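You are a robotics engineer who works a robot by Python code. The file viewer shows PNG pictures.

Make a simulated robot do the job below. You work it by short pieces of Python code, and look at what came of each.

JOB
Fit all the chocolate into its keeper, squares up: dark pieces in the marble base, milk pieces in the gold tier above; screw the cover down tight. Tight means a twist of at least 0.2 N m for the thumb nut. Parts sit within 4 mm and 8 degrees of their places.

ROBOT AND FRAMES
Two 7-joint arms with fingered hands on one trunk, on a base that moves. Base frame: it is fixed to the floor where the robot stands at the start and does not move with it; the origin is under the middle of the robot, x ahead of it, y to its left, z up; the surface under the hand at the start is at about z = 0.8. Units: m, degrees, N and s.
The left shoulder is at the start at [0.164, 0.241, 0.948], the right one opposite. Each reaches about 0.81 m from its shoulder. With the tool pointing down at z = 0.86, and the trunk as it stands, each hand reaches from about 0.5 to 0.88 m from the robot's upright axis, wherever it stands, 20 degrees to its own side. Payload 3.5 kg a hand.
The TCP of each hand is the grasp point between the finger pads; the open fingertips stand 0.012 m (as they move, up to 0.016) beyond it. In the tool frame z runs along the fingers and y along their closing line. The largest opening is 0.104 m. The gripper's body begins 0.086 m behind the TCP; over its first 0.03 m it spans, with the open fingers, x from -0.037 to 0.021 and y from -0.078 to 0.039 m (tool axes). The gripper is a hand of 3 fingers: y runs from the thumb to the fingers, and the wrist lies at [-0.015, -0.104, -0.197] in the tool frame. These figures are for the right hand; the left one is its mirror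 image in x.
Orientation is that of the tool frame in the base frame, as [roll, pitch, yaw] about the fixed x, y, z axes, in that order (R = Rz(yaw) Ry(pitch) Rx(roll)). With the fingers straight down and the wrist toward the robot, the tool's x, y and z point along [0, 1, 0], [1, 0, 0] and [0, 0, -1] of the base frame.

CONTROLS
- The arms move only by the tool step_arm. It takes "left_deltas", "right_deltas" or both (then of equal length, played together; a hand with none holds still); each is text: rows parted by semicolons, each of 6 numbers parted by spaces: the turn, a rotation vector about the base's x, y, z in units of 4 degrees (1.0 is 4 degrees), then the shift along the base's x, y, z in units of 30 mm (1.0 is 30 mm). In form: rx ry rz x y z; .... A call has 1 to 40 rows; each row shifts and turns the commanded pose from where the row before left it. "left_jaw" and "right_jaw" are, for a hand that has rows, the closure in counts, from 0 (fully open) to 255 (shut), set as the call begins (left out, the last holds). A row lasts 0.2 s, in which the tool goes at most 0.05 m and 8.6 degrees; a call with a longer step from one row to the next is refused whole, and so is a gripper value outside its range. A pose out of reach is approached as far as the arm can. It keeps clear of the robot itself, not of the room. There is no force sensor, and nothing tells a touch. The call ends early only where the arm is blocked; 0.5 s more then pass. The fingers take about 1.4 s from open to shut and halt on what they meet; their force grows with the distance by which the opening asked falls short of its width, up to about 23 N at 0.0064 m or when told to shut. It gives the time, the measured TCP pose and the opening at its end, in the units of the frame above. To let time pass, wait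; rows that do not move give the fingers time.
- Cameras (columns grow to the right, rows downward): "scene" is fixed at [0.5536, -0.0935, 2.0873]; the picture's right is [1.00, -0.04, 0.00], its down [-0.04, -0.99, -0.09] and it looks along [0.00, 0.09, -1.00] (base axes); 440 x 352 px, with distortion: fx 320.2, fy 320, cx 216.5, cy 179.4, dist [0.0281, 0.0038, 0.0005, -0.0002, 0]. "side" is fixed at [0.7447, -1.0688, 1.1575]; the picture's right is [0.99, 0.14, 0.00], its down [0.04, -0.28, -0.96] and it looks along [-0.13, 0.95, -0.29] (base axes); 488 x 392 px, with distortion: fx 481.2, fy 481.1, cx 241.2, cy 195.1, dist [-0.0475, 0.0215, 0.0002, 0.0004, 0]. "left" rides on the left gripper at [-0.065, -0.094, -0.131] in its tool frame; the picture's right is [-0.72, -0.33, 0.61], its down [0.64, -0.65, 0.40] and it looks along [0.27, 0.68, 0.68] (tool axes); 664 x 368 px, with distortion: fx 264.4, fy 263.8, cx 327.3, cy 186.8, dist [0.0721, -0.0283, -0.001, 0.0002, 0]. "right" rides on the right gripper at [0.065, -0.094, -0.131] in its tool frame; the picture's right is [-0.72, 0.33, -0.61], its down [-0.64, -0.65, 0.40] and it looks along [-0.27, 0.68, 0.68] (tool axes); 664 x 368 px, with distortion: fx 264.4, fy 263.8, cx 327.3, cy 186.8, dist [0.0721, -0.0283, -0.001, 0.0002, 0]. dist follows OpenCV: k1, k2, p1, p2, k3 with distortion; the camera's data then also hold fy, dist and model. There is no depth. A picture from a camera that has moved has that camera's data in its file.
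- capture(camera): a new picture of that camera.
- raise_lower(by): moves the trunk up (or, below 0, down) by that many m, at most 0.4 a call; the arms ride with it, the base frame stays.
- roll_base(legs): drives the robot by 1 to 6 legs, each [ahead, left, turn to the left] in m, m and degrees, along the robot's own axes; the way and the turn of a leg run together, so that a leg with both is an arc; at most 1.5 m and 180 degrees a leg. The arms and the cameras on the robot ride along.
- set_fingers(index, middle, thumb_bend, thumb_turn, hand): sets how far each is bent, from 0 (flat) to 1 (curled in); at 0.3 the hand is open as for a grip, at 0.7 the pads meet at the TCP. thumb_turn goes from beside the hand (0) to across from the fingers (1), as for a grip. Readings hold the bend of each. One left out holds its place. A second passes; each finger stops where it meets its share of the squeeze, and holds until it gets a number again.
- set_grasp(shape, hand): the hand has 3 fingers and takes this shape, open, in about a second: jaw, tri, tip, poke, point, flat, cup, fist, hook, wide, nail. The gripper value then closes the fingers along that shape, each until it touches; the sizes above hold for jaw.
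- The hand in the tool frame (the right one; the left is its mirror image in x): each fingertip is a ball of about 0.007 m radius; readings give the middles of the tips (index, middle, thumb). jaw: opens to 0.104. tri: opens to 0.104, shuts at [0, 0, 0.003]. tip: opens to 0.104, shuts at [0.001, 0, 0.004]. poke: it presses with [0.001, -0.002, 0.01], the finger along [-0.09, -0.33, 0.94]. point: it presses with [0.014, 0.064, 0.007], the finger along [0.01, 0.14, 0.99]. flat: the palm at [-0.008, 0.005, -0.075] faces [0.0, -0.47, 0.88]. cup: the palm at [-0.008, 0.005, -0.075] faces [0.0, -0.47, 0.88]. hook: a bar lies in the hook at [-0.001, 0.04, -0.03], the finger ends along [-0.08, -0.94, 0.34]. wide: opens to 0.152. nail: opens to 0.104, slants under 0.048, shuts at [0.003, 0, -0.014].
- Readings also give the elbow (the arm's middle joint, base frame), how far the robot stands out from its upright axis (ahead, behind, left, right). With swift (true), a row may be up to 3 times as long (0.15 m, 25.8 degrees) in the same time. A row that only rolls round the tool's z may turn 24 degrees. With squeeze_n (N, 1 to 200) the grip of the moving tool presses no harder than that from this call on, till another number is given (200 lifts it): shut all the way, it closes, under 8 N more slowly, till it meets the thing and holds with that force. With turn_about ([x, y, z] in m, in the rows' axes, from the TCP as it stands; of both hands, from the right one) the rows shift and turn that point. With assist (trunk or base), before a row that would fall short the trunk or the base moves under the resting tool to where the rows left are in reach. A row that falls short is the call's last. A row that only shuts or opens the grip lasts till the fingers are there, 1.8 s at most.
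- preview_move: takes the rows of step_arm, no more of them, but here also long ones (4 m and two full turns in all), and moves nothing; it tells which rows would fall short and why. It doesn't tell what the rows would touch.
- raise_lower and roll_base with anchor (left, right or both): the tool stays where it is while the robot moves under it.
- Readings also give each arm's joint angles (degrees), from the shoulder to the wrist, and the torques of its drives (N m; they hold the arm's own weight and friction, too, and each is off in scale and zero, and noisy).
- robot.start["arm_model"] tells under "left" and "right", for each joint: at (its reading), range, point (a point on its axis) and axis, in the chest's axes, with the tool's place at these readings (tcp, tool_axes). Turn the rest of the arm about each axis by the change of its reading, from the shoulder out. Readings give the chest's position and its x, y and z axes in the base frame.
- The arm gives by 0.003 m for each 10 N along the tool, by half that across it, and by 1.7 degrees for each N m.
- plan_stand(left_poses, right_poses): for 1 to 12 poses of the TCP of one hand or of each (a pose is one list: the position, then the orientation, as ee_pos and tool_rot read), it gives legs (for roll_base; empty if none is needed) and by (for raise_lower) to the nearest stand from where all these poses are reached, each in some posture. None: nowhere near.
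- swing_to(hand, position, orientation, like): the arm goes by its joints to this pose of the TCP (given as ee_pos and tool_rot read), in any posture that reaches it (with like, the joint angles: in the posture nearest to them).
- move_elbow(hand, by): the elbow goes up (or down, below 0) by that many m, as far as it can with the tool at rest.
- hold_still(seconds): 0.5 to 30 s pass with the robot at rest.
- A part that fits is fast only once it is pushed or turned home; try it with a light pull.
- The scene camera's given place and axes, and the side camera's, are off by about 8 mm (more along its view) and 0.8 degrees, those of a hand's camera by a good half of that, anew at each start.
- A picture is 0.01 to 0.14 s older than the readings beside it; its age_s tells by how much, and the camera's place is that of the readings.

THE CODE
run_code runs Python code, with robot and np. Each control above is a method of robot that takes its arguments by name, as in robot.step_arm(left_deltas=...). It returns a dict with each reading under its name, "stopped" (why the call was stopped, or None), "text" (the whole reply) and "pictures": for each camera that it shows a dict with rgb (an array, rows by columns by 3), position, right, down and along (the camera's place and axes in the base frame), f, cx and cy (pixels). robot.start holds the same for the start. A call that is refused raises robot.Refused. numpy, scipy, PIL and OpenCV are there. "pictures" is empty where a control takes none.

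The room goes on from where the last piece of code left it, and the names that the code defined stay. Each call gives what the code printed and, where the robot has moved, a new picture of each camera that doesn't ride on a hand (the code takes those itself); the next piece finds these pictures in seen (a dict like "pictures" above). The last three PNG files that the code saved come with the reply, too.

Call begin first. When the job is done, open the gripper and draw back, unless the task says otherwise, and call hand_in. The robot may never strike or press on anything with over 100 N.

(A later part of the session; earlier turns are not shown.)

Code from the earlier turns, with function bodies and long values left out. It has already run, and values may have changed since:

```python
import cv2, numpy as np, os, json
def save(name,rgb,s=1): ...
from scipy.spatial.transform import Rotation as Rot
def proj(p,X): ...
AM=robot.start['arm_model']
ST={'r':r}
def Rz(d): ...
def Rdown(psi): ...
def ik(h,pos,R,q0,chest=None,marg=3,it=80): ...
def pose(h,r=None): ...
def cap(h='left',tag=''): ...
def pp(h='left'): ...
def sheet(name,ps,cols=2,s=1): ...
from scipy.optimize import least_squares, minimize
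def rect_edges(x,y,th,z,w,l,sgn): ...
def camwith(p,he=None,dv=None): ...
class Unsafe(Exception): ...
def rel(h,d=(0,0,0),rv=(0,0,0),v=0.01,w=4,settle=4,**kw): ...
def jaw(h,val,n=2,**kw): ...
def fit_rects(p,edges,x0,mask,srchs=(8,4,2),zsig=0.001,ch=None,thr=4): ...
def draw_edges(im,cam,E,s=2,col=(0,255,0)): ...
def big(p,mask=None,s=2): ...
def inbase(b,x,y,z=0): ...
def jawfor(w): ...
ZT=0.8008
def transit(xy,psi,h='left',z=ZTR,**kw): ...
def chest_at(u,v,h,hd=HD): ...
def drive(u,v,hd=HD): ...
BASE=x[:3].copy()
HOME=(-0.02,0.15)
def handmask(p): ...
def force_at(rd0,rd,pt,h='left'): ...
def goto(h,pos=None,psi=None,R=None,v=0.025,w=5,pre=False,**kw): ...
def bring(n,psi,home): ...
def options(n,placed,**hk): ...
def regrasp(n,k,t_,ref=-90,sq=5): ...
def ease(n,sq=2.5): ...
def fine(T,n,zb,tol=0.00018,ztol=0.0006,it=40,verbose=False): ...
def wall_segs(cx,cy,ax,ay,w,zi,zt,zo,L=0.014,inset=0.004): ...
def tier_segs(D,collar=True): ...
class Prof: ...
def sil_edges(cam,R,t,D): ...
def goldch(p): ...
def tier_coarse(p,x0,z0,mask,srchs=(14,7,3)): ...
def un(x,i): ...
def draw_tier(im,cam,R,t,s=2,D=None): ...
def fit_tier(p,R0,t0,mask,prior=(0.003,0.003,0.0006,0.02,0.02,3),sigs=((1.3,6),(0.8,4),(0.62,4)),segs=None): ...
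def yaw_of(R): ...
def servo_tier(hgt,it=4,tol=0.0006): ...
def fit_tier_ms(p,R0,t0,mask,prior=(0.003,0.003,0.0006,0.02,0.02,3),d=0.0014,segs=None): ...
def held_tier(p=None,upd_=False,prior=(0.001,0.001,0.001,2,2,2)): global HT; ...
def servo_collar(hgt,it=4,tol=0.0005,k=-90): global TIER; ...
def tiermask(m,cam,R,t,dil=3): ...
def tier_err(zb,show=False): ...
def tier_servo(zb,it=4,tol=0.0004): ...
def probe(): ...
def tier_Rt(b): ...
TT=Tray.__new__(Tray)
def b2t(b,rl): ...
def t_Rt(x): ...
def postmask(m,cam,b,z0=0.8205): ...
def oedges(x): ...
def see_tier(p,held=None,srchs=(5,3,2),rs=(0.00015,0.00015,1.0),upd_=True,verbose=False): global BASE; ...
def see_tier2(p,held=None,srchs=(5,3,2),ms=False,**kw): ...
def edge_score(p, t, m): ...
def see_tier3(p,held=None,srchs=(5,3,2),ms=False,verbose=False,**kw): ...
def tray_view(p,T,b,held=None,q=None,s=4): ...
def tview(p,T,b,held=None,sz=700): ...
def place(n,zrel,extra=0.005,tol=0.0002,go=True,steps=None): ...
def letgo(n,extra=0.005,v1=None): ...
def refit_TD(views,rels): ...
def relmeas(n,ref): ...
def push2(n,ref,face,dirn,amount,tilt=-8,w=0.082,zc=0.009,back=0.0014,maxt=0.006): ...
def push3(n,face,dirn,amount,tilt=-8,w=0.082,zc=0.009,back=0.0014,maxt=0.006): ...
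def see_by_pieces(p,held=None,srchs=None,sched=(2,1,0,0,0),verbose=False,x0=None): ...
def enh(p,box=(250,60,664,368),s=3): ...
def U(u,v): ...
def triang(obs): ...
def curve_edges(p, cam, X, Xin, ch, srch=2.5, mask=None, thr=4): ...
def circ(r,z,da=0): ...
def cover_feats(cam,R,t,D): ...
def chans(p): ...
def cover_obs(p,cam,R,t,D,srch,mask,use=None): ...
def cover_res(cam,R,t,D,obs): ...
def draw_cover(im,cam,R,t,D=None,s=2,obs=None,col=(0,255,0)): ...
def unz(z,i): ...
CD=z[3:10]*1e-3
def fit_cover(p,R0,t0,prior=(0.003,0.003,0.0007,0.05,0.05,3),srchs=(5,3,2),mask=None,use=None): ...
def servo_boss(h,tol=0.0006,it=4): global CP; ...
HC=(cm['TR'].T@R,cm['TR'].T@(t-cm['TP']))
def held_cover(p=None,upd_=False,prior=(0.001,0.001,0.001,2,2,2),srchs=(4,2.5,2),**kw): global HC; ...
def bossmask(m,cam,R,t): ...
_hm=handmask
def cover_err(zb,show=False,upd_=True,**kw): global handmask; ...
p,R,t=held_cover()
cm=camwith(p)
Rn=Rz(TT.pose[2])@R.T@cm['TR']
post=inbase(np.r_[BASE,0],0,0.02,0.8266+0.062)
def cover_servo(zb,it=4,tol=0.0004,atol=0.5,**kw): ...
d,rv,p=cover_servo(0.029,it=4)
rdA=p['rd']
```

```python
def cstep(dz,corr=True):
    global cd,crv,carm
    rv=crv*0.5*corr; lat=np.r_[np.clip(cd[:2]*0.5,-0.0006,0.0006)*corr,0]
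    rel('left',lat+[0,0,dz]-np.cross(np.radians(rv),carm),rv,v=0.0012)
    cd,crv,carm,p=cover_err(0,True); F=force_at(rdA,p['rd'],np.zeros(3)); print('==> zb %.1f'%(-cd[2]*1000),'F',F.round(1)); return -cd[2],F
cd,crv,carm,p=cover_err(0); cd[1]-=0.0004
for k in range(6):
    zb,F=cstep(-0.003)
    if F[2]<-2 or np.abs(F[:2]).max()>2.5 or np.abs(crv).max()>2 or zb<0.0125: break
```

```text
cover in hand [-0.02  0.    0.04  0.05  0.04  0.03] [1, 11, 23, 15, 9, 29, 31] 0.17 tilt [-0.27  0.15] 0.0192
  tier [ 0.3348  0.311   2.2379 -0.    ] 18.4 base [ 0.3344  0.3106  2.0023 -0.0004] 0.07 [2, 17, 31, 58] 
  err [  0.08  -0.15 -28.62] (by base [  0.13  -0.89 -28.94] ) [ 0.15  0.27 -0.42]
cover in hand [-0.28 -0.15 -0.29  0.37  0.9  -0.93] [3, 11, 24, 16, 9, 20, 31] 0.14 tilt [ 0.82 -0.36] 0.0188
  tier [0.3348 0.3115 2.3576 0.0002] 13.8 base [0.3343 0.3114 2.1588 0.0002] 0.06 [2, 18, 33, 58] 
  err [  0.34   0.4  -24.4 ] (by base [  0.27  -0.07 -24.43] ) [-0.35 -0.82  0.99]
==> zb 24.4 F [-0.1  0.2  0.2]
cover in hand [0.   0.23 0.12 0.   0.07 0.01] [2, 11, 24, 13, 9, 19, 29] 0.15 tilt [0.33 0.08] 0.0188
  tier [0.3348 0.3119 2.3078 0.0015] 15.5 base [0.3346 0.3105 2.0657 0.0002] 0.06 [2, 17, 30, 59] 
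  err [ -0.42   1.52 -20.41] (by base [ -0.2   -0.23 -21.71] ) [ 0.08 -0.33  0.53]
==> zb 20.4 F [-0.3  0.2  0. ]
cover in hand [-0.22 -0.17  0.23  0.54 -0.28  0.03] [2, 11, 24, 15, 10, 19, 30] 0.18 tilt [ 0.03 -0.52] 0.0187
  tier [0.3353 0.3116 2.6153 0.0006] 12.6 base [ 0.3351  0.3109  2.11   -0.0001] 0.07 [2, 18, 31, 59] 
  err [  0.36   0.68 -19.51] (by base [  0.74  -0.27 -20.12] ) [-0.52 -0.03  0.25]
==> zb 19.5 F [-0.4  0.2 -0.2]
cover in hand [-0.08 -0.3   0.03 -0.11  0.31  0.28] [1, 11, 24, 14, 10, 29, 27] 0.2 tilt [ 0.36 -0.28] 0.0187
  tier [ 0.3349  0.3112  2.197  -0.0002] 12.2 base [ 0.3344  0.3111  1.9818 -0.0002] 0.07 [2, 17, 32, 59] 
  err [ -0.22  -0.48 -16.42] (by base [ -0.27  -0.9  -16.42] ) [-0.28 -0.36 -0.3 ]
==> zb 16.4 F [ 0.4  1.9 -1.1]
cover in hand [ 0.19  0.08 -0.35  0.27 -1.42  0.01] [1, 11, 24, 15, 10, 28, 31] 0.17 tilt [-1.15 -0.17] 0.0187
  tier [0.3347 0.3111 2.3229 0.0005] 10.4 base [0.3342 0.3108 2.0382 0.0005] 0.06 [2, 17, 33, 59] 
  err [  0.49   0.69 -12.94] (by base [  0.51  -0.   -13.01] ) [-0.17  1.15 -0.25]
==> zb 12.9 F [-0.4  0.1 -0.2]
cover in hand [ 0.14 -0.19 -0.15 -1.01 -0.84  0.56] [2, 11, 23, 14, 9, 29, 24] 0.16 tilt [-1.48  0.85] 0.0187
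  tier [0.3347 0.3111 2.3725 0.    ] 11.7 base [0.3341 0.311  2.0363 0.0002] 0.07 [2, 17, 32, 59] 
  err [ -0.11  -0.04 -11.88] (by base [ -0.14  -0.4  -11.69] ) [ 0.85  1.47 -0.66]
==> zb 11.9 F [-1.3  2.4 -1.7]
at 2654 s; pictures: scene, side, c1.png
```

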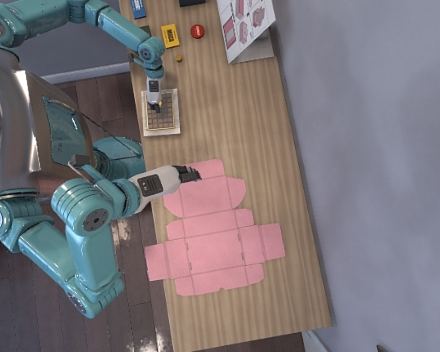

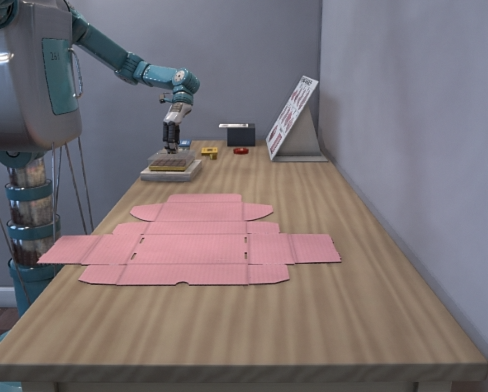

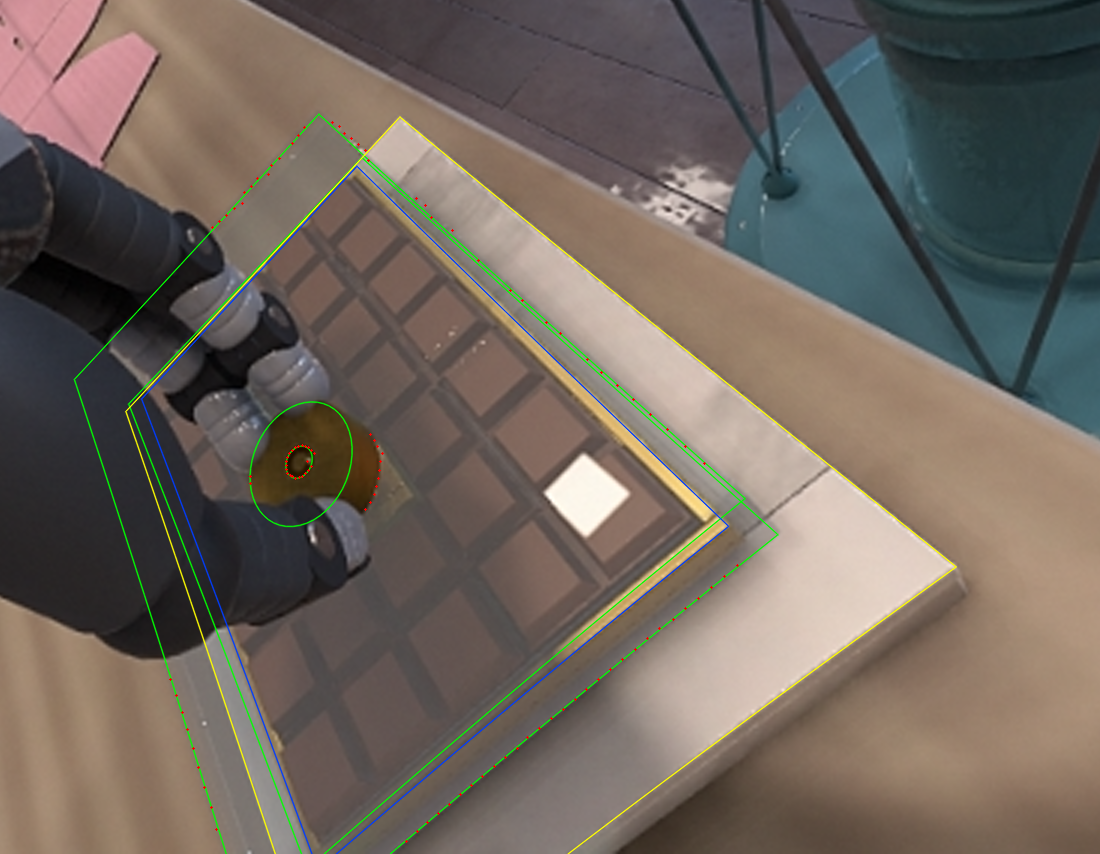

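```python
def fstep(dz):
    global F
    lat=-np.clip(F[:2],-2.5,2.5)*0.00028; rel('left',(lat[0],lat[1],dz),v=0.001)
    cd,crv,carm,p=cover_err(0,True); F=force_at(rdA,p['rd'],np.zeros(3)); print('==> zb %.1f'%(-cd[2]*1000),'F',F.round(1)); return -cd[2]
zb=fstep(0.0)
for k in range(9):
    zb=fstep(-0.002 if zb>0.003 else -0.001)
    if F[2]<-3 or np.abs(F[:2]).max()>3.5 or zb<-0.001: break
```

```text
cover in hand [-0.12  0.19  0.11  0.    0.1   0.15] [1, 11, 22, 14, 10, 29, 27] 0.16 tilt [-1.36  0.79] 0.0187
  tier [0.3347 0.3111 2.3733 0.0001] 11.4 base [0.3341 0.311  2.0394 0.0002] 0.07 [2, 17, 33, 59] 
  err [ -0.05   0.07 -11.3 ] (by base [ -0.08  -0.35 -11.22] ) [ 0.8   1.36 -0.81]
==> zb 11.3 F [-0.1 -0.2 -2.3]
cover in hand [-0.12  0.28  0.18  0.62  1.05 -0.31] [2, 11, 12, 15, 9, 28, 30] 0.19 tilt [-0.15  0.21] 0.0192
  tier [ 0.3353  0.311   2.4614 -0.0005] 9.3 base [ 0.3347  0.3107  2.0425 -0.0007] 0.06 [2, 16, 32, 60] 
  err [-0.82  0.11 -8.86] (by base [-0.94 -0.52 -9.05] ) [ 0.21  0.15 -0.43]
==> zb 8.9 F [-0.4  0.9  0.3]
cover in hand [-0.02  0.07 -0.08 -0.21 -0.36 -0.08] [2, 11, 9, 15, 9, 26, 27] 0.15 tilt [-0.66  0.28] 0.0192
  tier [0.3353 0.3124 2.814  0.0011] 12.6 base [ 0.3353  0.3108  2.0795 -0.    ] 0.08 [2, 16, 34, 60] 
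  err [-0.98  1.42 -5.52] (by base [-0.31 -0.47 -6.68] ) [ 0.28  0.66 -0.03]
==> zb 5.5 F [-0.3 -0.2 -0.5]
cover in hand [-0.07  0.06  0.31  0.3   0.22 -0.33] [2, 11, 12, 14, 9, 25, 29] 0.22 tilt [-0.48  0.07] 0.0192
  tier [ 0.335   0.3109  2.4939 -0.0013] 8.9 base [ 0.3344  0.3109  2.1016 -0.001 ] 0.06 [2, 15, 33, 60] 
  err [ 0.43 -0.21 -4.67] (by base [ 0.36 -0.52 -4.45] ) [ 0.07  0.48 -0.08]
==> zb 4.7 F [-0.7  0.1 -1.1]
cover in hand [ 0.02 -0.03 -0.14 -0.14 -0.36  0.16] [2, 11, 9, 13, 9, 20, 27] 0.19 tilt [-0.88  0.23] 0.0189
  tier [ 0.335   0.3113  2.4746 -0.    ] 10.3 base [0.3345 0.3112 2.1077 0.0001] 0.08 [2, 15, 32, 60] 
  err [ 0.21 -0.02 -3.49] (by base [ 0.21 -0.46 -3.37] ) [ 0.23  0.88 -0.24]
==> zb 3.5 F [-0.5  0.  -0.1]
cover in hand [-0.33  0.16  0.54  0.83  1.43 -0.81] [2, 11, 6, 16, 9, 16, 18] 0.2 tilt [ 0.68 -0.59] 0.0191
  tier [0.3344 0.312  2.5005 0.0014] 16.0 base [0.334  0.3106 2.012  0.0002] 0.06 [2, 15, 30, 61] 
  err [0.59 1.87 0.28] (by base [ 0.74  0.17 -0.84] ) [-0.58 -0.68  0.69]
==> zb -0.3 F [-0.7 -0.4 -0.6]
cover in hand [ 0.   -0.03  0.11 -0.13  0.18 -0.05] [2, 11, 6, 15, 4, 15, 10] 0.16 tilt [ 0.85 -0.52] 0.0191
  tier [0.3344 0.3117 2.4876 0.0011] 15.8 base [0.334  0.3107 2.024  0.0002] 0.06 [2, 15, 33, 61] 
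  err [0.56 1.64 0.09] (by base [ 0.67  0.23 -0.75] ) [-0.51 -0.85  0.73]
==> zb -0.1 F [-0.5 -1.1 -5.1]
at 2664 s; pictures: scene, side, c1.png
```

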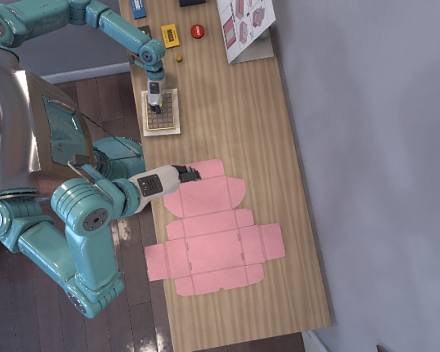

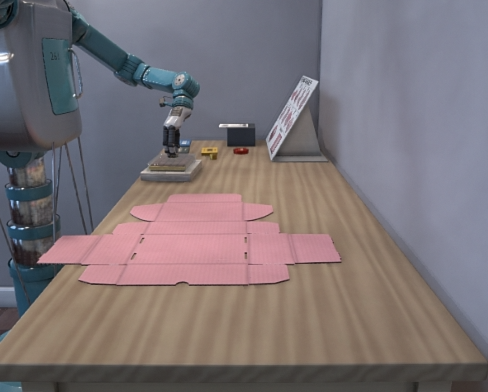

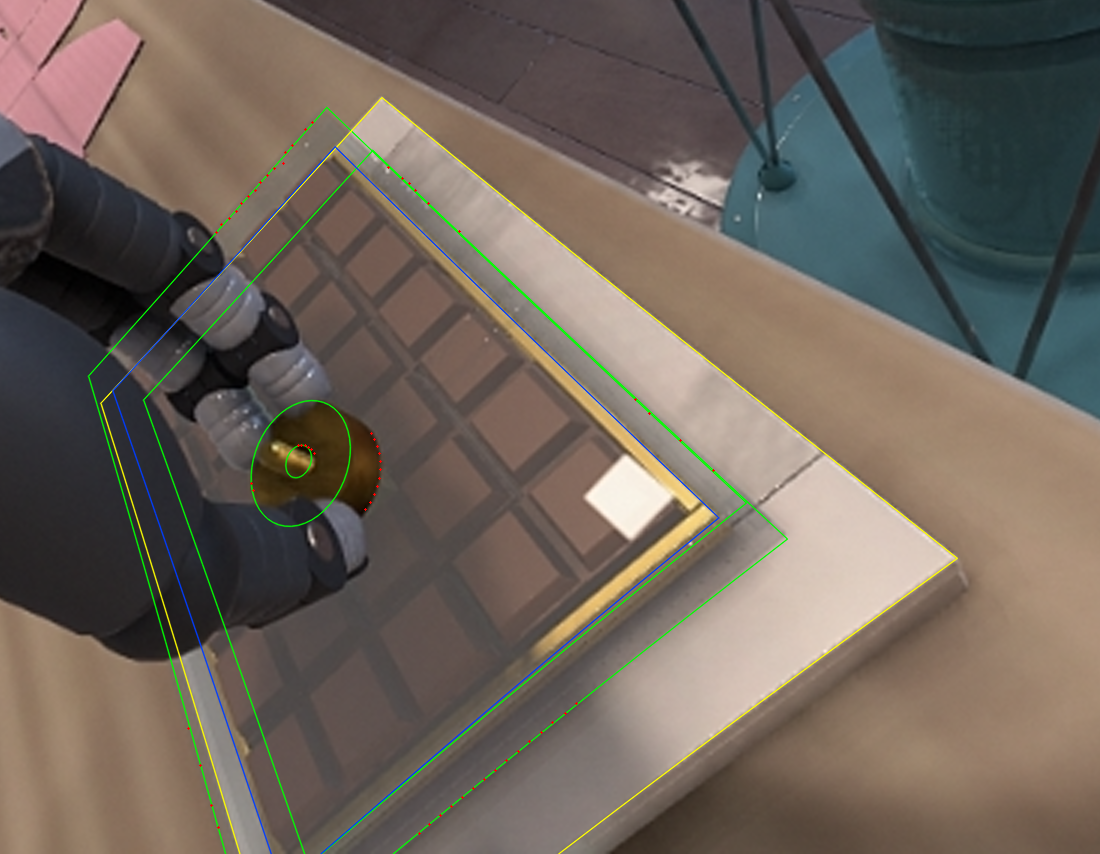

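```python
rel('left',(0,0,0.0006),v=0.001); jaw('left',jawfor(0.045),6); rel('left',(0,0,0.012),v=0.004,settle=1); rel('left',(0,0,0.04),v=0.012,settle=1)
KV=[]; ims=[]
for a in (-150,-85,-10):
    c=np.r_[BASE[:2],0]+Rdown(a)@[0.05,0.015,0]; transit(c,a,z=0.915); p=cap(); KV.append(p); cm=camwith(p)
    b0=np.r_[BASE,0]; mb=tiermask(handmask(p),cm,*t_Rt(b2t(b0,TT.rel)),dil=6); b,e,nn=fit_rects(p,oedges,b0,mb,(5,3,2),zsig=0.0007)
    R,t,x,n2,e2=fit_cover(p,Rz(b[2]),inbase(b,0,0.02,0.8266+b[3]),(0.002,0.002,0.002,1,1,2),(3,2,2)); print(b.round(4),nn,'cover',x.round(2),n2,round(e2,2))
    im=draw_cover(big(p,s=2),cm,R,t,s=2); ims.append(im[136:,560:1260])
sheet('s.png',[cv2.resize(i,(600,514),interpolation=cv2.INTER_AREA) for i in ims],3)
s=robot.capture(camera='side')['pictures']['side']['rgb']; save('b.png',cv2.resize(s[130:200,125:235],None,fx=9,fy=9,interpolation=cv2.INTER_CUBIC))
```

```text
[ 0.335   0.3108  2.0814 -0.0005] [7, 52, 52, 29] cover [-0.8   0.21  0.43 -0.27 -0.29  0.43] [27, 9, 18, 25, 36, 36, 34] 0.21
[0.3342 0.3116 2.2089 0.0009] [2, 48, 4, 72] cover [-0.69 -0.2  -0.59  1.45 -1.04  0.95] [27, 10, 19, 36, 29, 17, 9] 0.23
[0.335  0.3115 2.0523 0.0004] [60, 0, 21, 39] cover [ 0.62  0.25 -0.78 -0.01  0.19  0.33] [27, 15, 18, 14, 36, 16, 25] 0.28
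at 2681 s; pictures: scene, side, s.png, b.png
```

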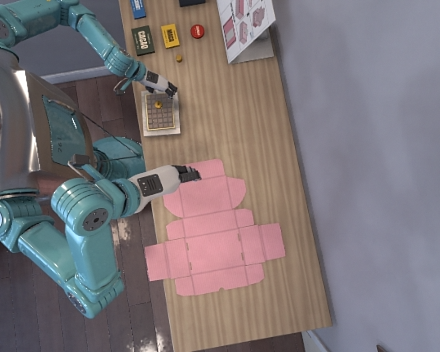

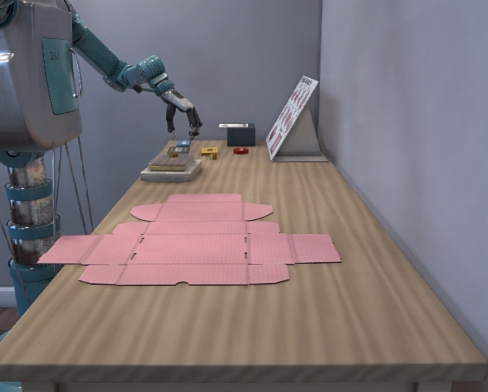

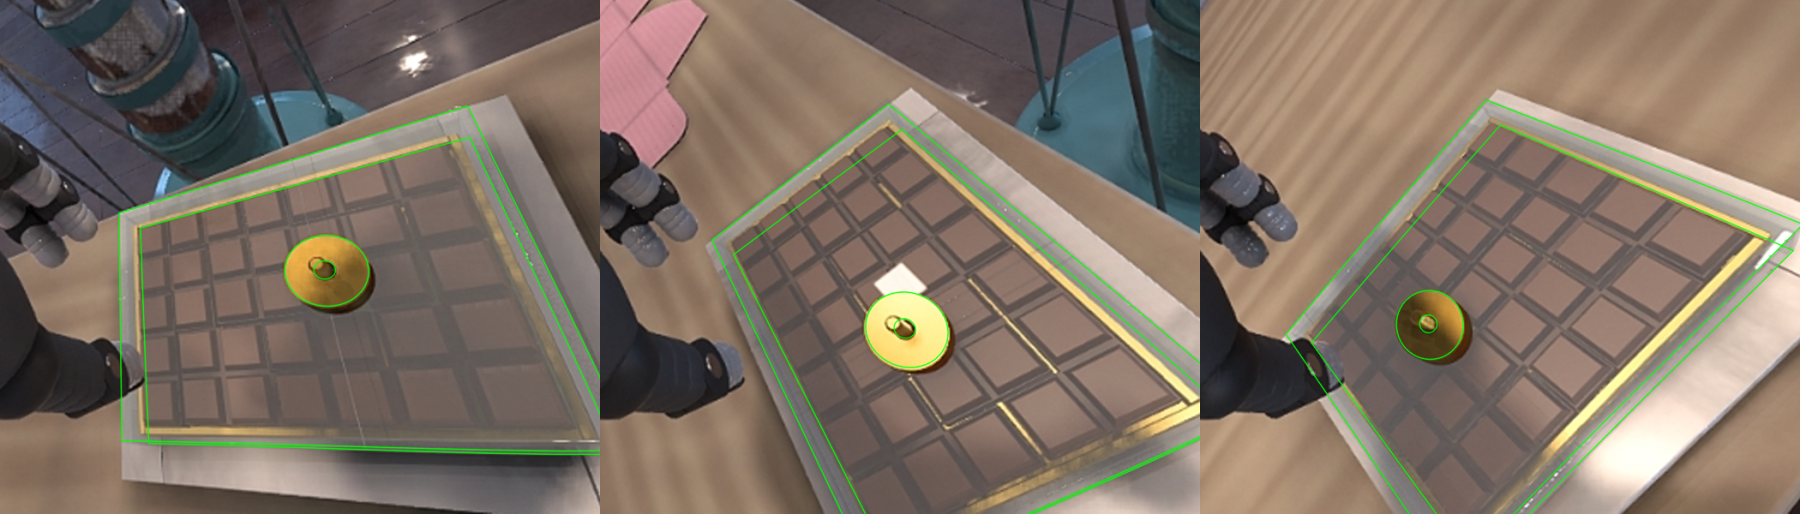

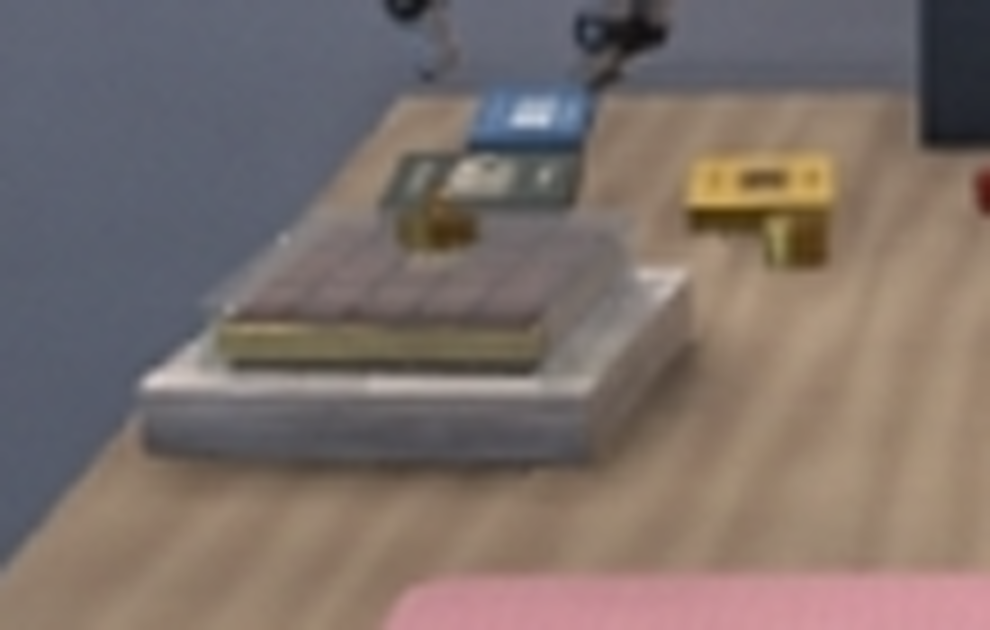

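```python
NV=[]; ims=[]; NP0=np.array([0.410,0.543,ZT+0.01])
for a,z,off in ((-10,0.89,(0.02,0.0)),(-50,0.87,(0.0,0.0)),(-90,0.87,(0.02,0.0)),(10,0.87,(0,0.0))):
    c=NP0+Rdown(a)@[off[0],off[1],0]
    try:
        rel('left',(0,0,max(0,0.9-pose('left')[0][2])),v=0.015,settle=0); goto('left',(c[0],c[1],0.9),a,left_jaw=jawfor(0.06)); goto('left',(c[0],c[1],z),a,v=0.012); p=cap(); NV.append(p); pp(); print(ST['r']['left_elbow'])
        u=proj(camwith(p),NP0); x0,y0=int(u[0])-35,int(u[1])-35; print(x0,y0); im=cv2.resize(p['rgb'][y0:y0+70,x0:x0+70],None,fx=9,fy=9,interpolation=cv2.INTER_CUBIC); ims.append((255*(im/255.)**0.7).astype(np.uint8))
    except Unsafe as e: print(a,e)
sheet('a.png',ims,2)
```

```text
2685.1 [0.415, 0.5616, 0.8904] [-180.0, 0.0, 80.0] [40.3, 58.7, -50.7, 91.7, 59.0, -44.6, 9.2] 0.0595
[0.0425, 0.6467, 1.1411]
369 217
2689.9 [0.4097, 0.5424, 0.8702] [179.8, 0.2, 40.1] [45.9, 50.8, -51.0, 71.8, 95.1, -56.2, -58.2] 0.0595
[0.0846, 0.6277, 1.1293]
339 224
2694.8 [0.431, 0.5424, 0.8713] [179.8, 0.0, 0.1] [67.4, 25.1, -54.1, 17.3, 95.0, -88.3, -116.1] 0.0595
[0.2099, 0.5347, 1.1633]
361 208
2702.0 [0.4113, 0.5436, 0.8697] [-179.8, -0.1, 100.1] [36.1, 54.4, -50.3, 97.9, 33.1, -54.0, 44.9] 0.0595
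[0.0467, 0.6352, 1.1177]
339 222
at 2702 s; pictures: scene, side, a.png
```

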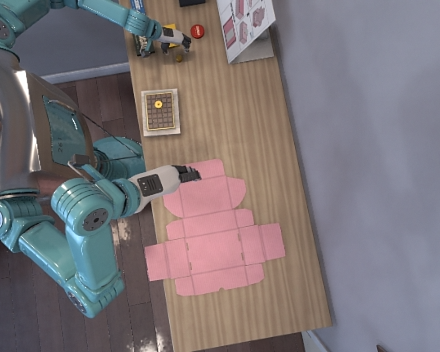

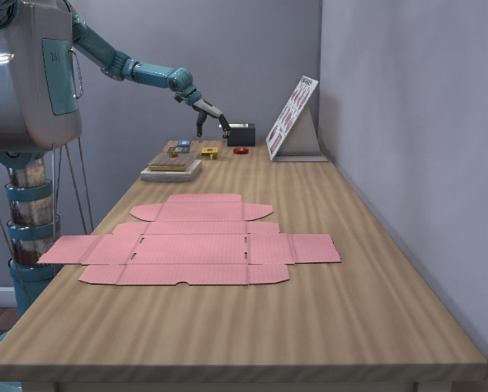

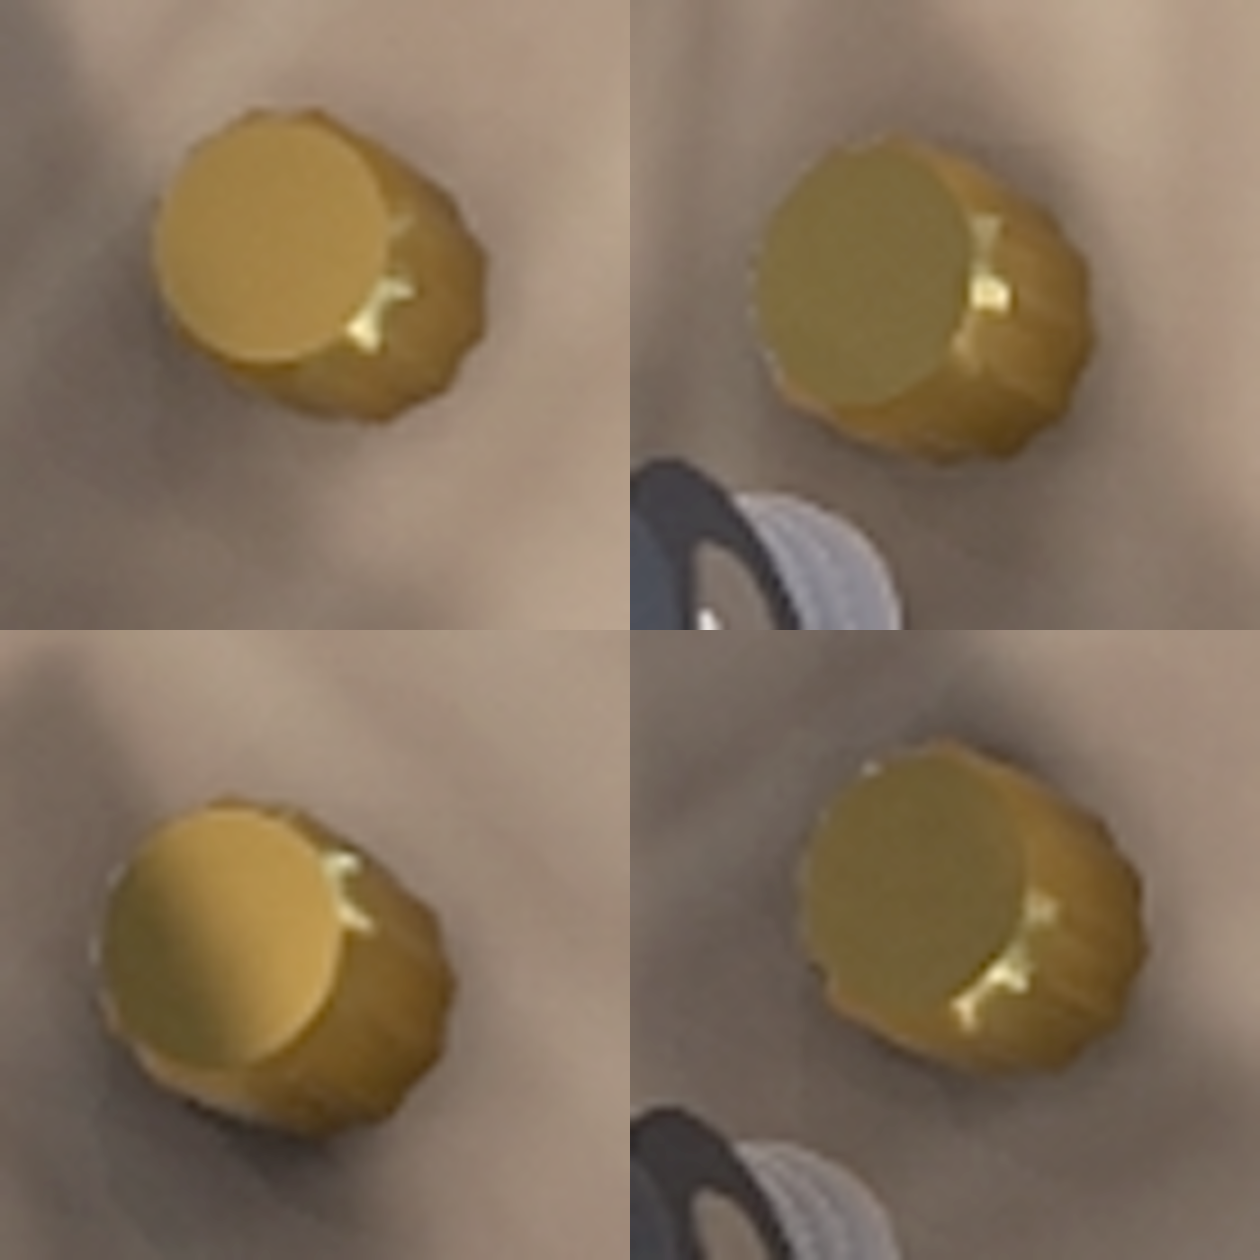

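```python
ND=np.array([0.012,0.020,0.0105,0.0015])  # radius, height, top-face radius, chamfer height
def nut_feats(cam,R,t,D):
    r,h,rt,ch=D; c=R.T@(cam['position']-t); cn=np.linalg.norm(c[:2]); dot=circ(1,0)[:,:2]@c[:2]; F=[]
    F.append(('gold',circ(r,h-ch),circ(r,h-ch,0.01),circ(r*0.9,h-ch),dot<r-0.05*cn))
    F.append(('gold',circ(r,0),circ(r,0,0.01),circ(r*0.9,0),dot>r+0.1*cn))
    a0=np.arctan2(c[1],c[0]); da=np.arccos(r/cn); zz=np.linspace(0.001,h-0.003,8)
    for sg in(-1,1):
        a=a0+sg*da; X=np.c_[np.full(8,r*np.cos(a)),np.full(8,r*np.sin(a)),zz]; F.append(('gold',X,X+[0,0,1e-4],X*[0.9,0.9,1],np.ones(8,bool)))
    return F
def nchan(p):
    I=p['rgb'].astype(np.float32)+8; return 200*((I[...,0]+I[...,1])/2-I[...,2])/((I[...,0]+I[...,1])/2+I[...,2])
def nut_obs(p,cam,R,t,D,srch,mask):
    C=nchan(p); out=[]; W=lambda X:X@R.T+t
    for nm,X,X2,Xi,ok in nut_feats(cam,R,t,D):
        o=curve_edges(p,cam,np.stack([W(X),W(X2)],1),W(Xi),C,srch,mask,thr=4); out.append(o[ok[o[:,0].astype(int)]])
    return out
def nut_res(cam,R,t,D,obs): return np.concatenate([((proj(cam,F[1][o[:,0].astype(int)]@R.T+t)-o[:,1:3])*o[:,3:5]).sum(1) if len(o) else np.zeros(0) for F,o in zip(nut_feats(cam,R,t,D),obs)])
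def draw_nut(p,cam,R,t,obs=None,s=8,half=38,extra=()):
    u=proj(cam,t+R@[0,0,ND[1]/2]); x0,y0=int(u[0])-half,int(u[1])-half; im=cv2.resize(p['rgb'][y0:y0+2*half,x0:x0+2*half],None,fx=s,fy=s,interpolation=cv2.INTER_CUBIC); im=(255*(im/255.)**0.7).astype(np.uint8)
    for X,col in [(Y@R.T+t,(0,255,0)) for Y in(circ(ND[0],0),circ(ND[0],ND[1]-ND[3]),circ(ND[2],ND[1]))]+[(Y,(0,200,255)) for Y in extra]:
        cv2.polylines(im,[np.round(((proj(cam,X)-[x0,y0]+.5)*s-.5)*16).astype(np.int32)],True,col,1,cv2.LINE_AA,4)
    for o in obs or []:
        for q_ in o: cv2.circle(im,tuple(np.round((q_[1:3]-[x0,y0]+.5)*s-.5).astype(int).tolist()),2,(255,0,0),-1)
    return im
org=[(369,217),(339,224),(361,208),(339,222)]; tc=[(271,238),(232,277),(222,305),(287,255)]
Xt,e=triang([(p,np.array(o)+(np.array(c)+.5)/9-.5) for p,o,c in zip(NV,org,tc)]); print(Xt,e)
cams=[camwith(p) for p in NV]; z=np.r_[Xt[:2]*1e3,12,(Xt[2]-ZT)*1e3,np.zeros(12)]; I3=np.eye(3)
def unn(z,i): return I3,np.r_[z[:2]*1e-3,ZT]+z[4+3*i:7+3*i]*1e-3,np.array([z[2],z[3],z[2]-1.5,1.5])*1e-3
for srch in(5,3,2):
    OB=[nut_obs(p,c,*unn(z,i),srch,handmask(p)) for i,(p,c) in enumerate(zip(NV,cams))]
    s=least_squares(lambda z:np.r_[np.concatenate([nut_res(c,*unn(z,i),OB[i]) for i,c in enumerate(cams)])/0.4,z[4:]/0.5],z,loss='soft_l1'); z=s.x; print(z[:4].round(2),np.median(np.abs(s.fun))*0.4)
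ND=unn(z,0)[2]; NP=np.r_[z[:2]*1e-3,ZT]
sheet('a.png',[draw_nut(p,c,*unn(z,i)[:2],OB[i]) for i,(p,c) in enumerate(zip(NV,cams))],2)
```

```text
[0.4144 0.5407 0.8193] [0.7, 0.9, 0.6, 1.0]
[414.39 540.64  12.17  18.15] 0.24533237870600555
[414.41 540.62  12.21  18.08] 0.2525977011762927
[414.41 540.62  12.21  18.06] 0.24584973804985266
at 2702 s; pictures: a.png
```

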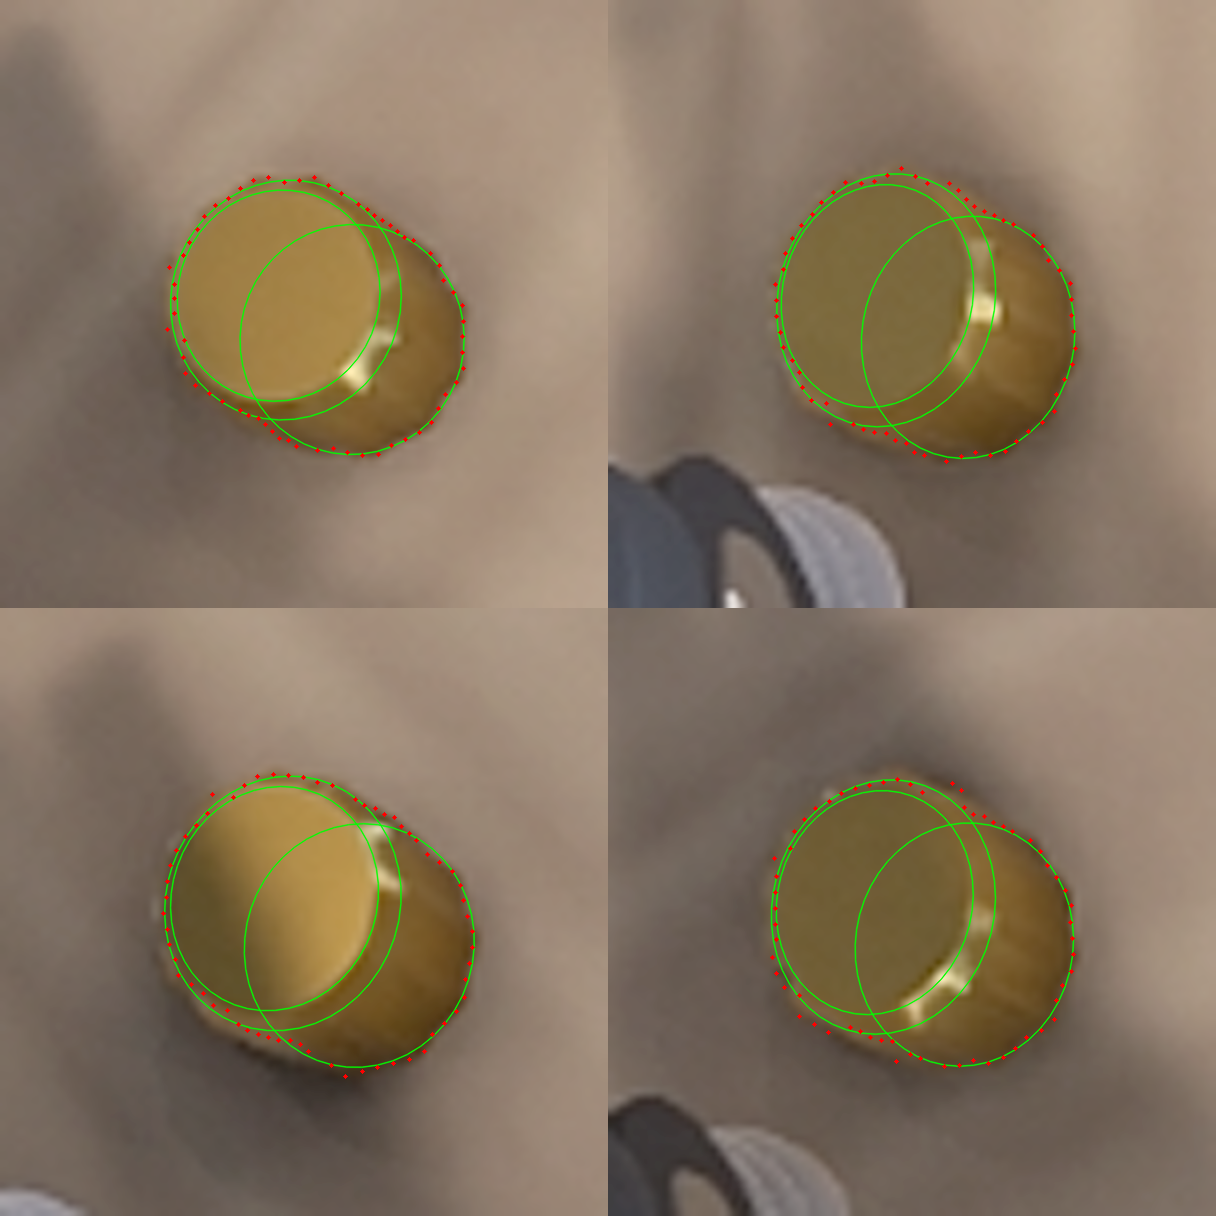

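```python
lo,hi=np.array(AM['left']['range']).T; print(lo,hi)
for (u,v,h) in ((-0.02,0.14,0.32),(-0.05,0.14,0.32),(-0.05,0.08,0.32),(-0.02,0.05,0.32),(-0.05,0.1,0.36)):
    ch=chest_at(u,v,h); q=np.array([55,45,-62,100,90,-69,-50.]); out=[]
    for seq in (np.arange(-80,61,10),np.arange(-80,-201,-10)):
        q=np.array([55,45,-62,100,90,-69,-50.])
        for a in seq:
            q,ok=ik('left',np.array([0.334,0.331,0.878]),Rdown(a),q,ch,it=40,marg=0); out.append((int(a),round(min(np.minimum(q-lo,hi-q).min(),q[3]-15)) if ok else -1))
    print(u,v,h,sorted(out)[::2])
def fit_nut(p,R0,t0,prior=(0.002,0.002,0.0006,0.05,0.05),srchs=(4,2.5,2),mask=None):
    cam=camwith(p); mask=handmask(p) if mask is None else mask; x=np.zeros(5); pr=np.array(prior)*[1e3,1e3,1e3,1,1]; piv=np.array([0,0,0.009])
    def P_(x):
        R=Rot.from_rotvec(np.radians([x[3],x[4],0])).as_matrix()@R0; return R,t0+R0@piv+x[:3]*1e-3-R@piv
    for srch in srchs:
        ob=nut_obs(p,cam,*P_(x),ND,srch,mask)
        x=least_squares(lambda x:np.r_[nut_res(cam,*P_(x),ND,ob)/0.4,x/pr],x,loss='soft_l1').x
    ST['nob']=ob; r=nut_res(cam,*P_(x),ND,ob); return P_(x)+(x,[len(o) for o in ob],float(np.median(np.abs(r))) if len(r) else 9)
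def servo_nut(h,psi,tol=0.0005,it=4):
    for k in range(it):
        p=cap(); cm=camwith(p); R,t,x,nn,e=fit_nut(p,I3,NP); d=t+[0,0,h]-cm['TP']; rv=np.degrees(Rot.from_matrix(Rdown(psi)@cm['TR'].T).as_rotvec())
        if (np.abs(d).max()<tol and np.abs(rv).max()<0.5) or k==it-1: break
        rel('left',d*np.where(np.abs(d)>0.0015,1,0.7),rv,v=0.006)
    print('nut servo',k,(d*1000).round(1),rv.round(1),x.round(1),nn,round(e,2)); return p,R,t
goto('left',(NP[0],NP[1],0.85),10,v=0.012,left_jaw=jawfor(0.044)); servo_nut(0.035,10,0.0015,3); p,R,t=servo_nut(0.0125,10,it=6); save('a.png',draw_nut(p,camwith(p),R,t,ST['nob'],half=55))
```

```text
[ -66.  -23. -147.    2. -164. -115. -172.] [170. 147. 147. 144. 164. 115. 172.]
-0.02 0.14 0.32 [(-200, 5), (-180, 8), (-160, 14), (-140, 23), (-120, 33), (-100, 45), (-80, 44), (-70, 40), (-50, 32), (-30, 26), (-10, 22), (10, 22), (30, 15), (50, 3)]
-0.05 0.14 0.32 [(-200, 5), (-180, 7), (-160, 12), (-140, 20), (-120, 31), (-100, 43), (-80, 52), (-70, 47), (-50, 38), (-30, 32), (-10, 28), (10, 28), (30, 17), (50, 5)]
-0.05 0.08 0.32 [(-200, 4), (-180, 6), (-160, 11), (-140, 18), (-120, 28), (-100, 40), (-80, 53), (-70, 49), (-50, 40), (-30, 32), (-10, 27), (10, 25), (30, 23), (50, 9)]
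-0.02 0.05 0.32 [(-200, 3), (-180, 6), (-160, 11), (-140, 18), (-120, 29), (-100, 41), (-80, 47), (-70, 43), (-50, 35), (-30, 27), (-10, 22), (10, 19), (30, 20), (50, 9)]
-0.05 0.1 0.36 [(-200, 3), (-180, 11), (-160, 14), (-140, 21), (-120, 30), (-100, 43), (-80, 56), (-70, 58), (-50, 49), (-30, 41), (-10, 37), (10, 35), (30, 29), (50, 16)]
nut servo 2 [-0.2 -0.2 -0.1] [-0.1 -0.1 -0.2] [-0.3  0.1  0.8 -0.  -0. ] [24, 17, 0, 7] 0.31
nut servo 5 [-0.6 -0.3 -0. ] [-0.4  0.4  0.1] [-1.2  0.5  0.2 -0.  -0. ] [21, 16, 1, 8] 0.28
at 2712 s; pictures: scene, side, a.png
```

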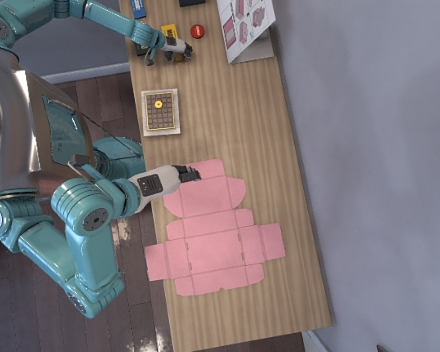

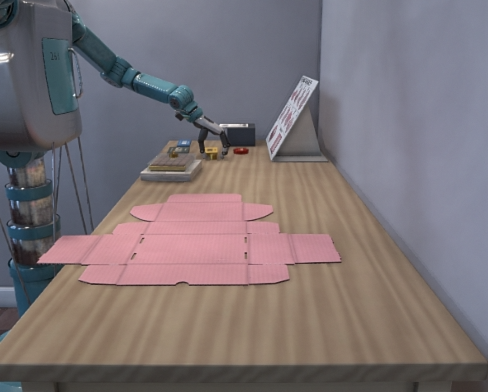

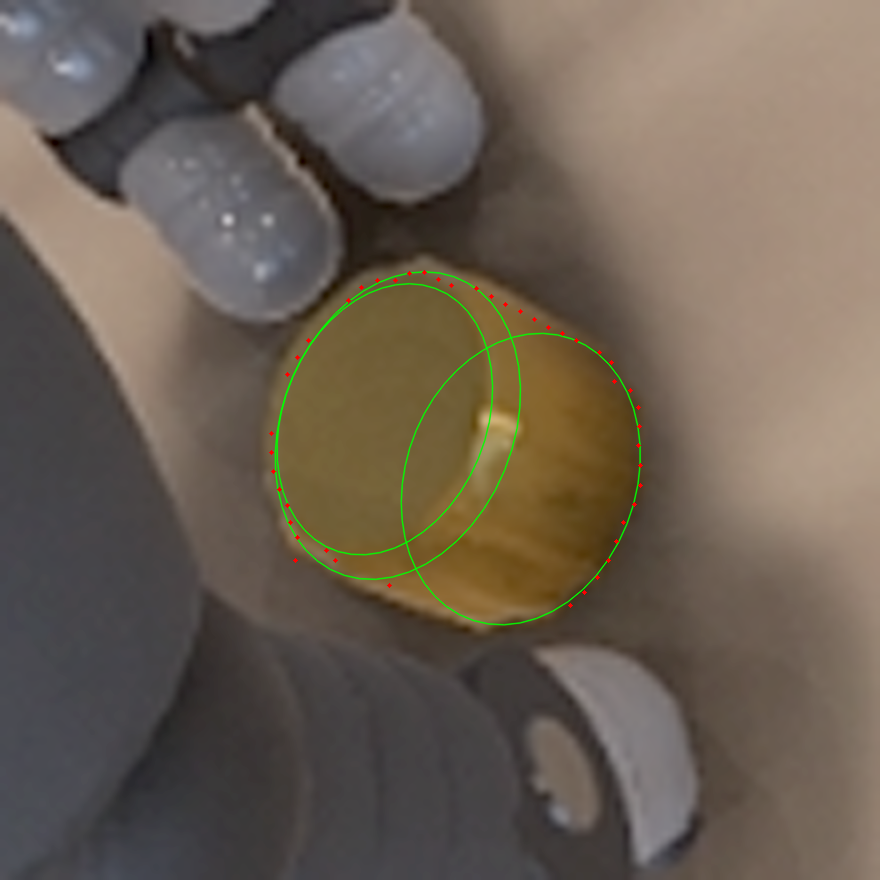

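```python
cm=camwith(p); HN0=(cm['TR'].T@R,cm['TR'].T@(t-cm['TP'])); print('before',HN0[1]*1000)
jaw('left',255,10,squeeze_n=2); r=jaw('left',255,4,squeeze_n=8); print(r['left_fingertips'],r['left_width'])
p1=cap(); cm=camwith(p1); R,t,x,nn,e=fit_nut(p1,cm['TR']@HN0[0],cm['TP']+cm['TR']@HN0[1],(0.001,0.001,0.0003,0.3,0.3)); print(x.round(2),nn,e); HN=(cm['TR'].T@R,cm['TR'].T@(t-cm['TP'])); i1=draw_nut(p1,cm,R,t,ST['nob'],half=45)
rel('left',(0,0,0.012),v=0.002); rel('left',(0,0,0.03),v=0.008)
p2=cap(); cm=camwith(p2); R,t,x,nn,e=fit_nut(p2,cm['TR']@HN[0],cm['TP']+cm['TR']@HN[1],(0.0005,0.0005,0.0005,2,2)); print(x.round(2),nn,e,HN[1]*1000,p2['rd']['left_fingertips'])
sheet('a.png',[i1,draw_nut(p2,cm,cm['TR']@HN[0],cm['TP']+cm['TR']@HN[1],ST['nob'],half=45)],2)
```

```text
before [-0.2244 -0.7076 12.4945]
[[-0.0092, 0.0131, 0.0038], [0.0095, 0.0143, 0.0028], [0.0007, -0.0203, 0.003]] 0.0177
[-0.44  0.26 -0.06  0.02  0.02] [2, 12, 0, 2] 0.384106034924276
[ 0.12 -0.13 -0.    0.93  0.02] [2, 12, 0, 3] 0.21892315721962843 [ 0.1151 -1.1023 12.5505] [[-0.0092, 0.0129, 0.0043], [0.009, 0.0134, 0.0038], [-0.0008, -0.0201, 0.003]]
at 2720 s; pictures: scene, side, a.png
```

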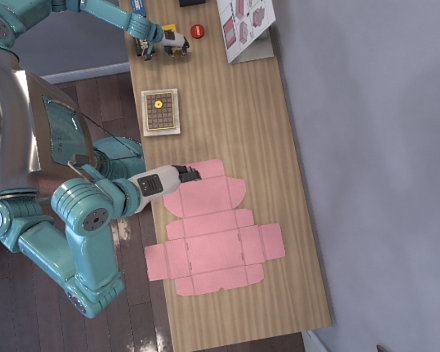

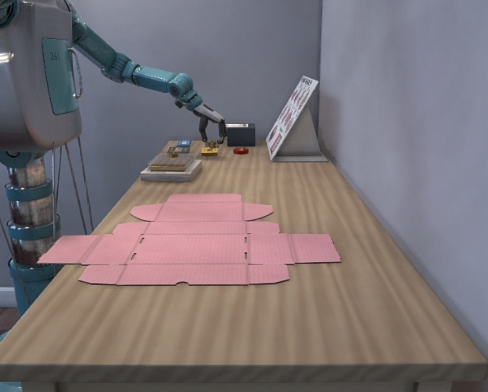

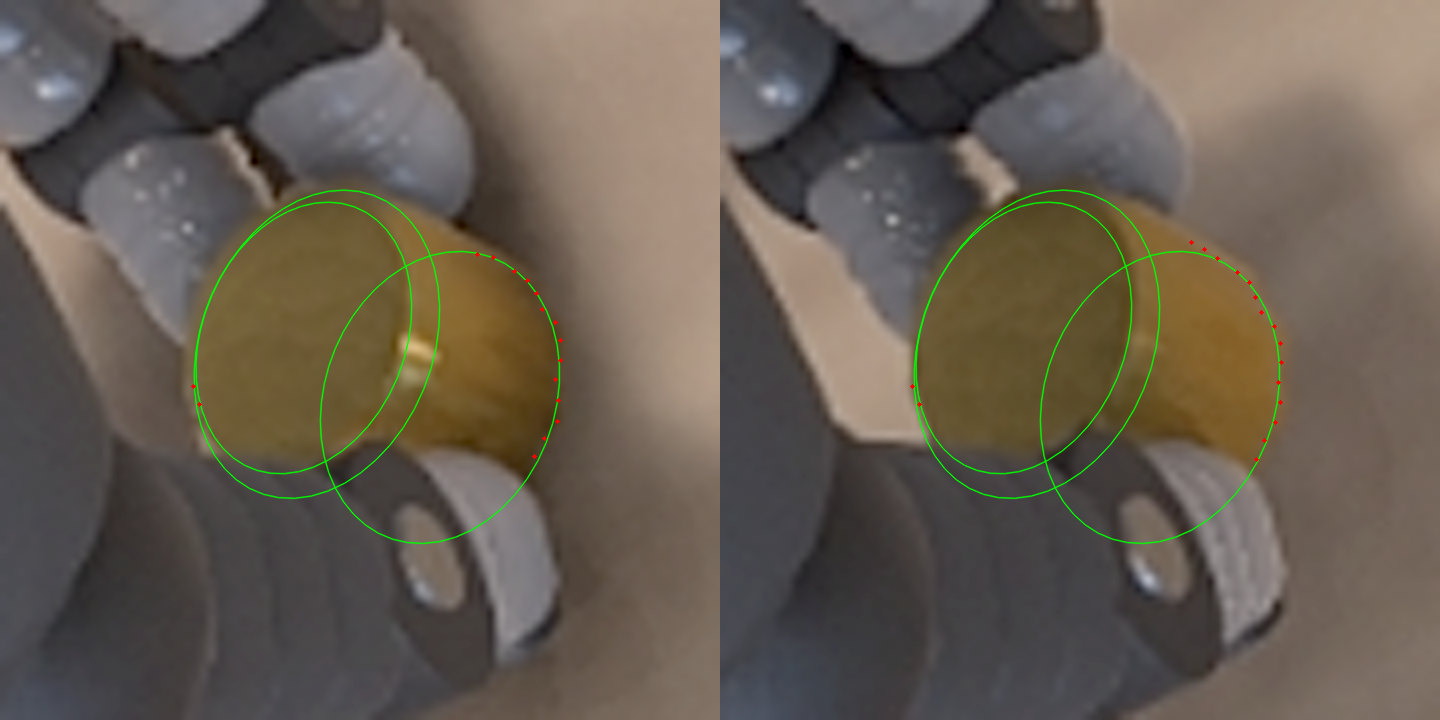

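```python
HN=(HN[0],np.array([0.0001,-0.0009,0.01255]))
def see_keeper(p):
    cm=camwith(p); b0=np.r_[BASE,0]; m=handmask(p)
    X=np.vstack([circ(0.014,0.0),circ(0.014,-0.02)])@cm['TR'].T+cm['TP']+cm['TR']@HN[1]; cv2.fillConvexPoly(m,cv2.convexHull(np.round(proj(cm,X)).astype(np.int32)),1)
    mb=tiermask(m,cm,*t_Rt(b2t(b0,TT.rel)),dil=4); b,e,nn=fit_rects(p,oedges,b0,mb,(4,3,2),zsig=0.0005); return b,e,nn
def nut_err(zn,show=False):
    p=cap(); cm=camwith(p); b,e,nn=see_keeper(p); R,t=cm['TR']@HN[0],cm['TP']+cm['TR']@HN[1]
    _,_,x,n2,e2=fit_nut(p,R,t,(0.0005,0.0005,0.0005,2,2),(2.5,2)); S=inbase(b,0,0.02,b[3]); d=S+[0,0,zn]-t
    print('base',b.round(4),round(e,2),nn,'err',(d*1000).round(2),'nut in hand',x.round(1),n2,'tilt',np.degrees(R[:2,2]).round(1))
    if show:
        ST['ni']=draw_nut(p,cm,R,t,None,half=45,extra=[circ(CD[5],0.8266+CD[4])+S,circ(CD[5],0.8266+CD[3])+S,circ(0.0025,0.8715)+S]); save('a.png',ST['ni'])
    return d,p,b
def nut_servo(zn,it=6,tol=0.0003):
    for k in range(it):
        d,p,b=nut_err(zn,True)
        if (np.abs(d[:2]).max()<tol and abs(d[2])<0.0008) or k==it-1: break
        if np.abs(d[:2]).max()>0.006: raise Unsafe('nut servo')
        rel('left',d*np.where(np.abs(d)>0.0015,1,0.6),v=0.005)
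    return d,p,b
rel('left',(0,0,0.06),v=0.012,settle=1); S0=inbase(np.r_[BASE,0],0,0.02,0)
goto('left',(S0[0],S0[1],0.912),20,v=0.015); pp(); nut_servo(0.890,it=3,tol=0.0008); d,p,b=nut_servo(0.8765); rdA=p['rd']; save('l.png',draw_edges(big(p),camwith(p),oedges(b),col=(255,0,0)))
```

```text
2725.4 [0.3341, 0.3276, 0.9137] [-179.5, -0.2, 110.0] [35.1, 31.0, -61.3, 125.1, 6.7, -101.0, 74.5] 0.0155
base [ 0.3342  0.3113  2.1821 -0.0006] 0.05 [61, 24, 15, 23] err [  0.87   4.65 -11.89] nut in hand [-0.4 -0.1  0.   0.4 -0.4] [3, 11, 0, 4] tilt [0.9 0.3]
base [0.3345 0.3108 2.1974 0.0002] 0.05 [65, 33, 16, 19] err [ 0.42 -0.25  0.01] nut in hand [ 0.1  0.4 -0.  -0.4  0.9] [3, 10, 0, 3] tilt [0.8 0.4]
base [0.3345 0.3108 2.1984 0.0002] 0.04 [65, 33, 16, 19] err [  0.42  -0.25 -13.49] nut in hand [ 0.1  0.3 -0.  -0.3  0.8] [3, 9, 0, 3] tilt [0.8 0.4]
base [0.3336 0.3115 2.1172 0.0004] 0.04 [69, 11, 16, 12] err [-0.27 -0.21 -0.  ] nut in hand [ 0.2  0.6 -0.1 -0.5  0.5] [3, 10, 0, 3] tilt [0.8 0.3]
at 2728 s; pictures: scene, side, a.png, l.png
```

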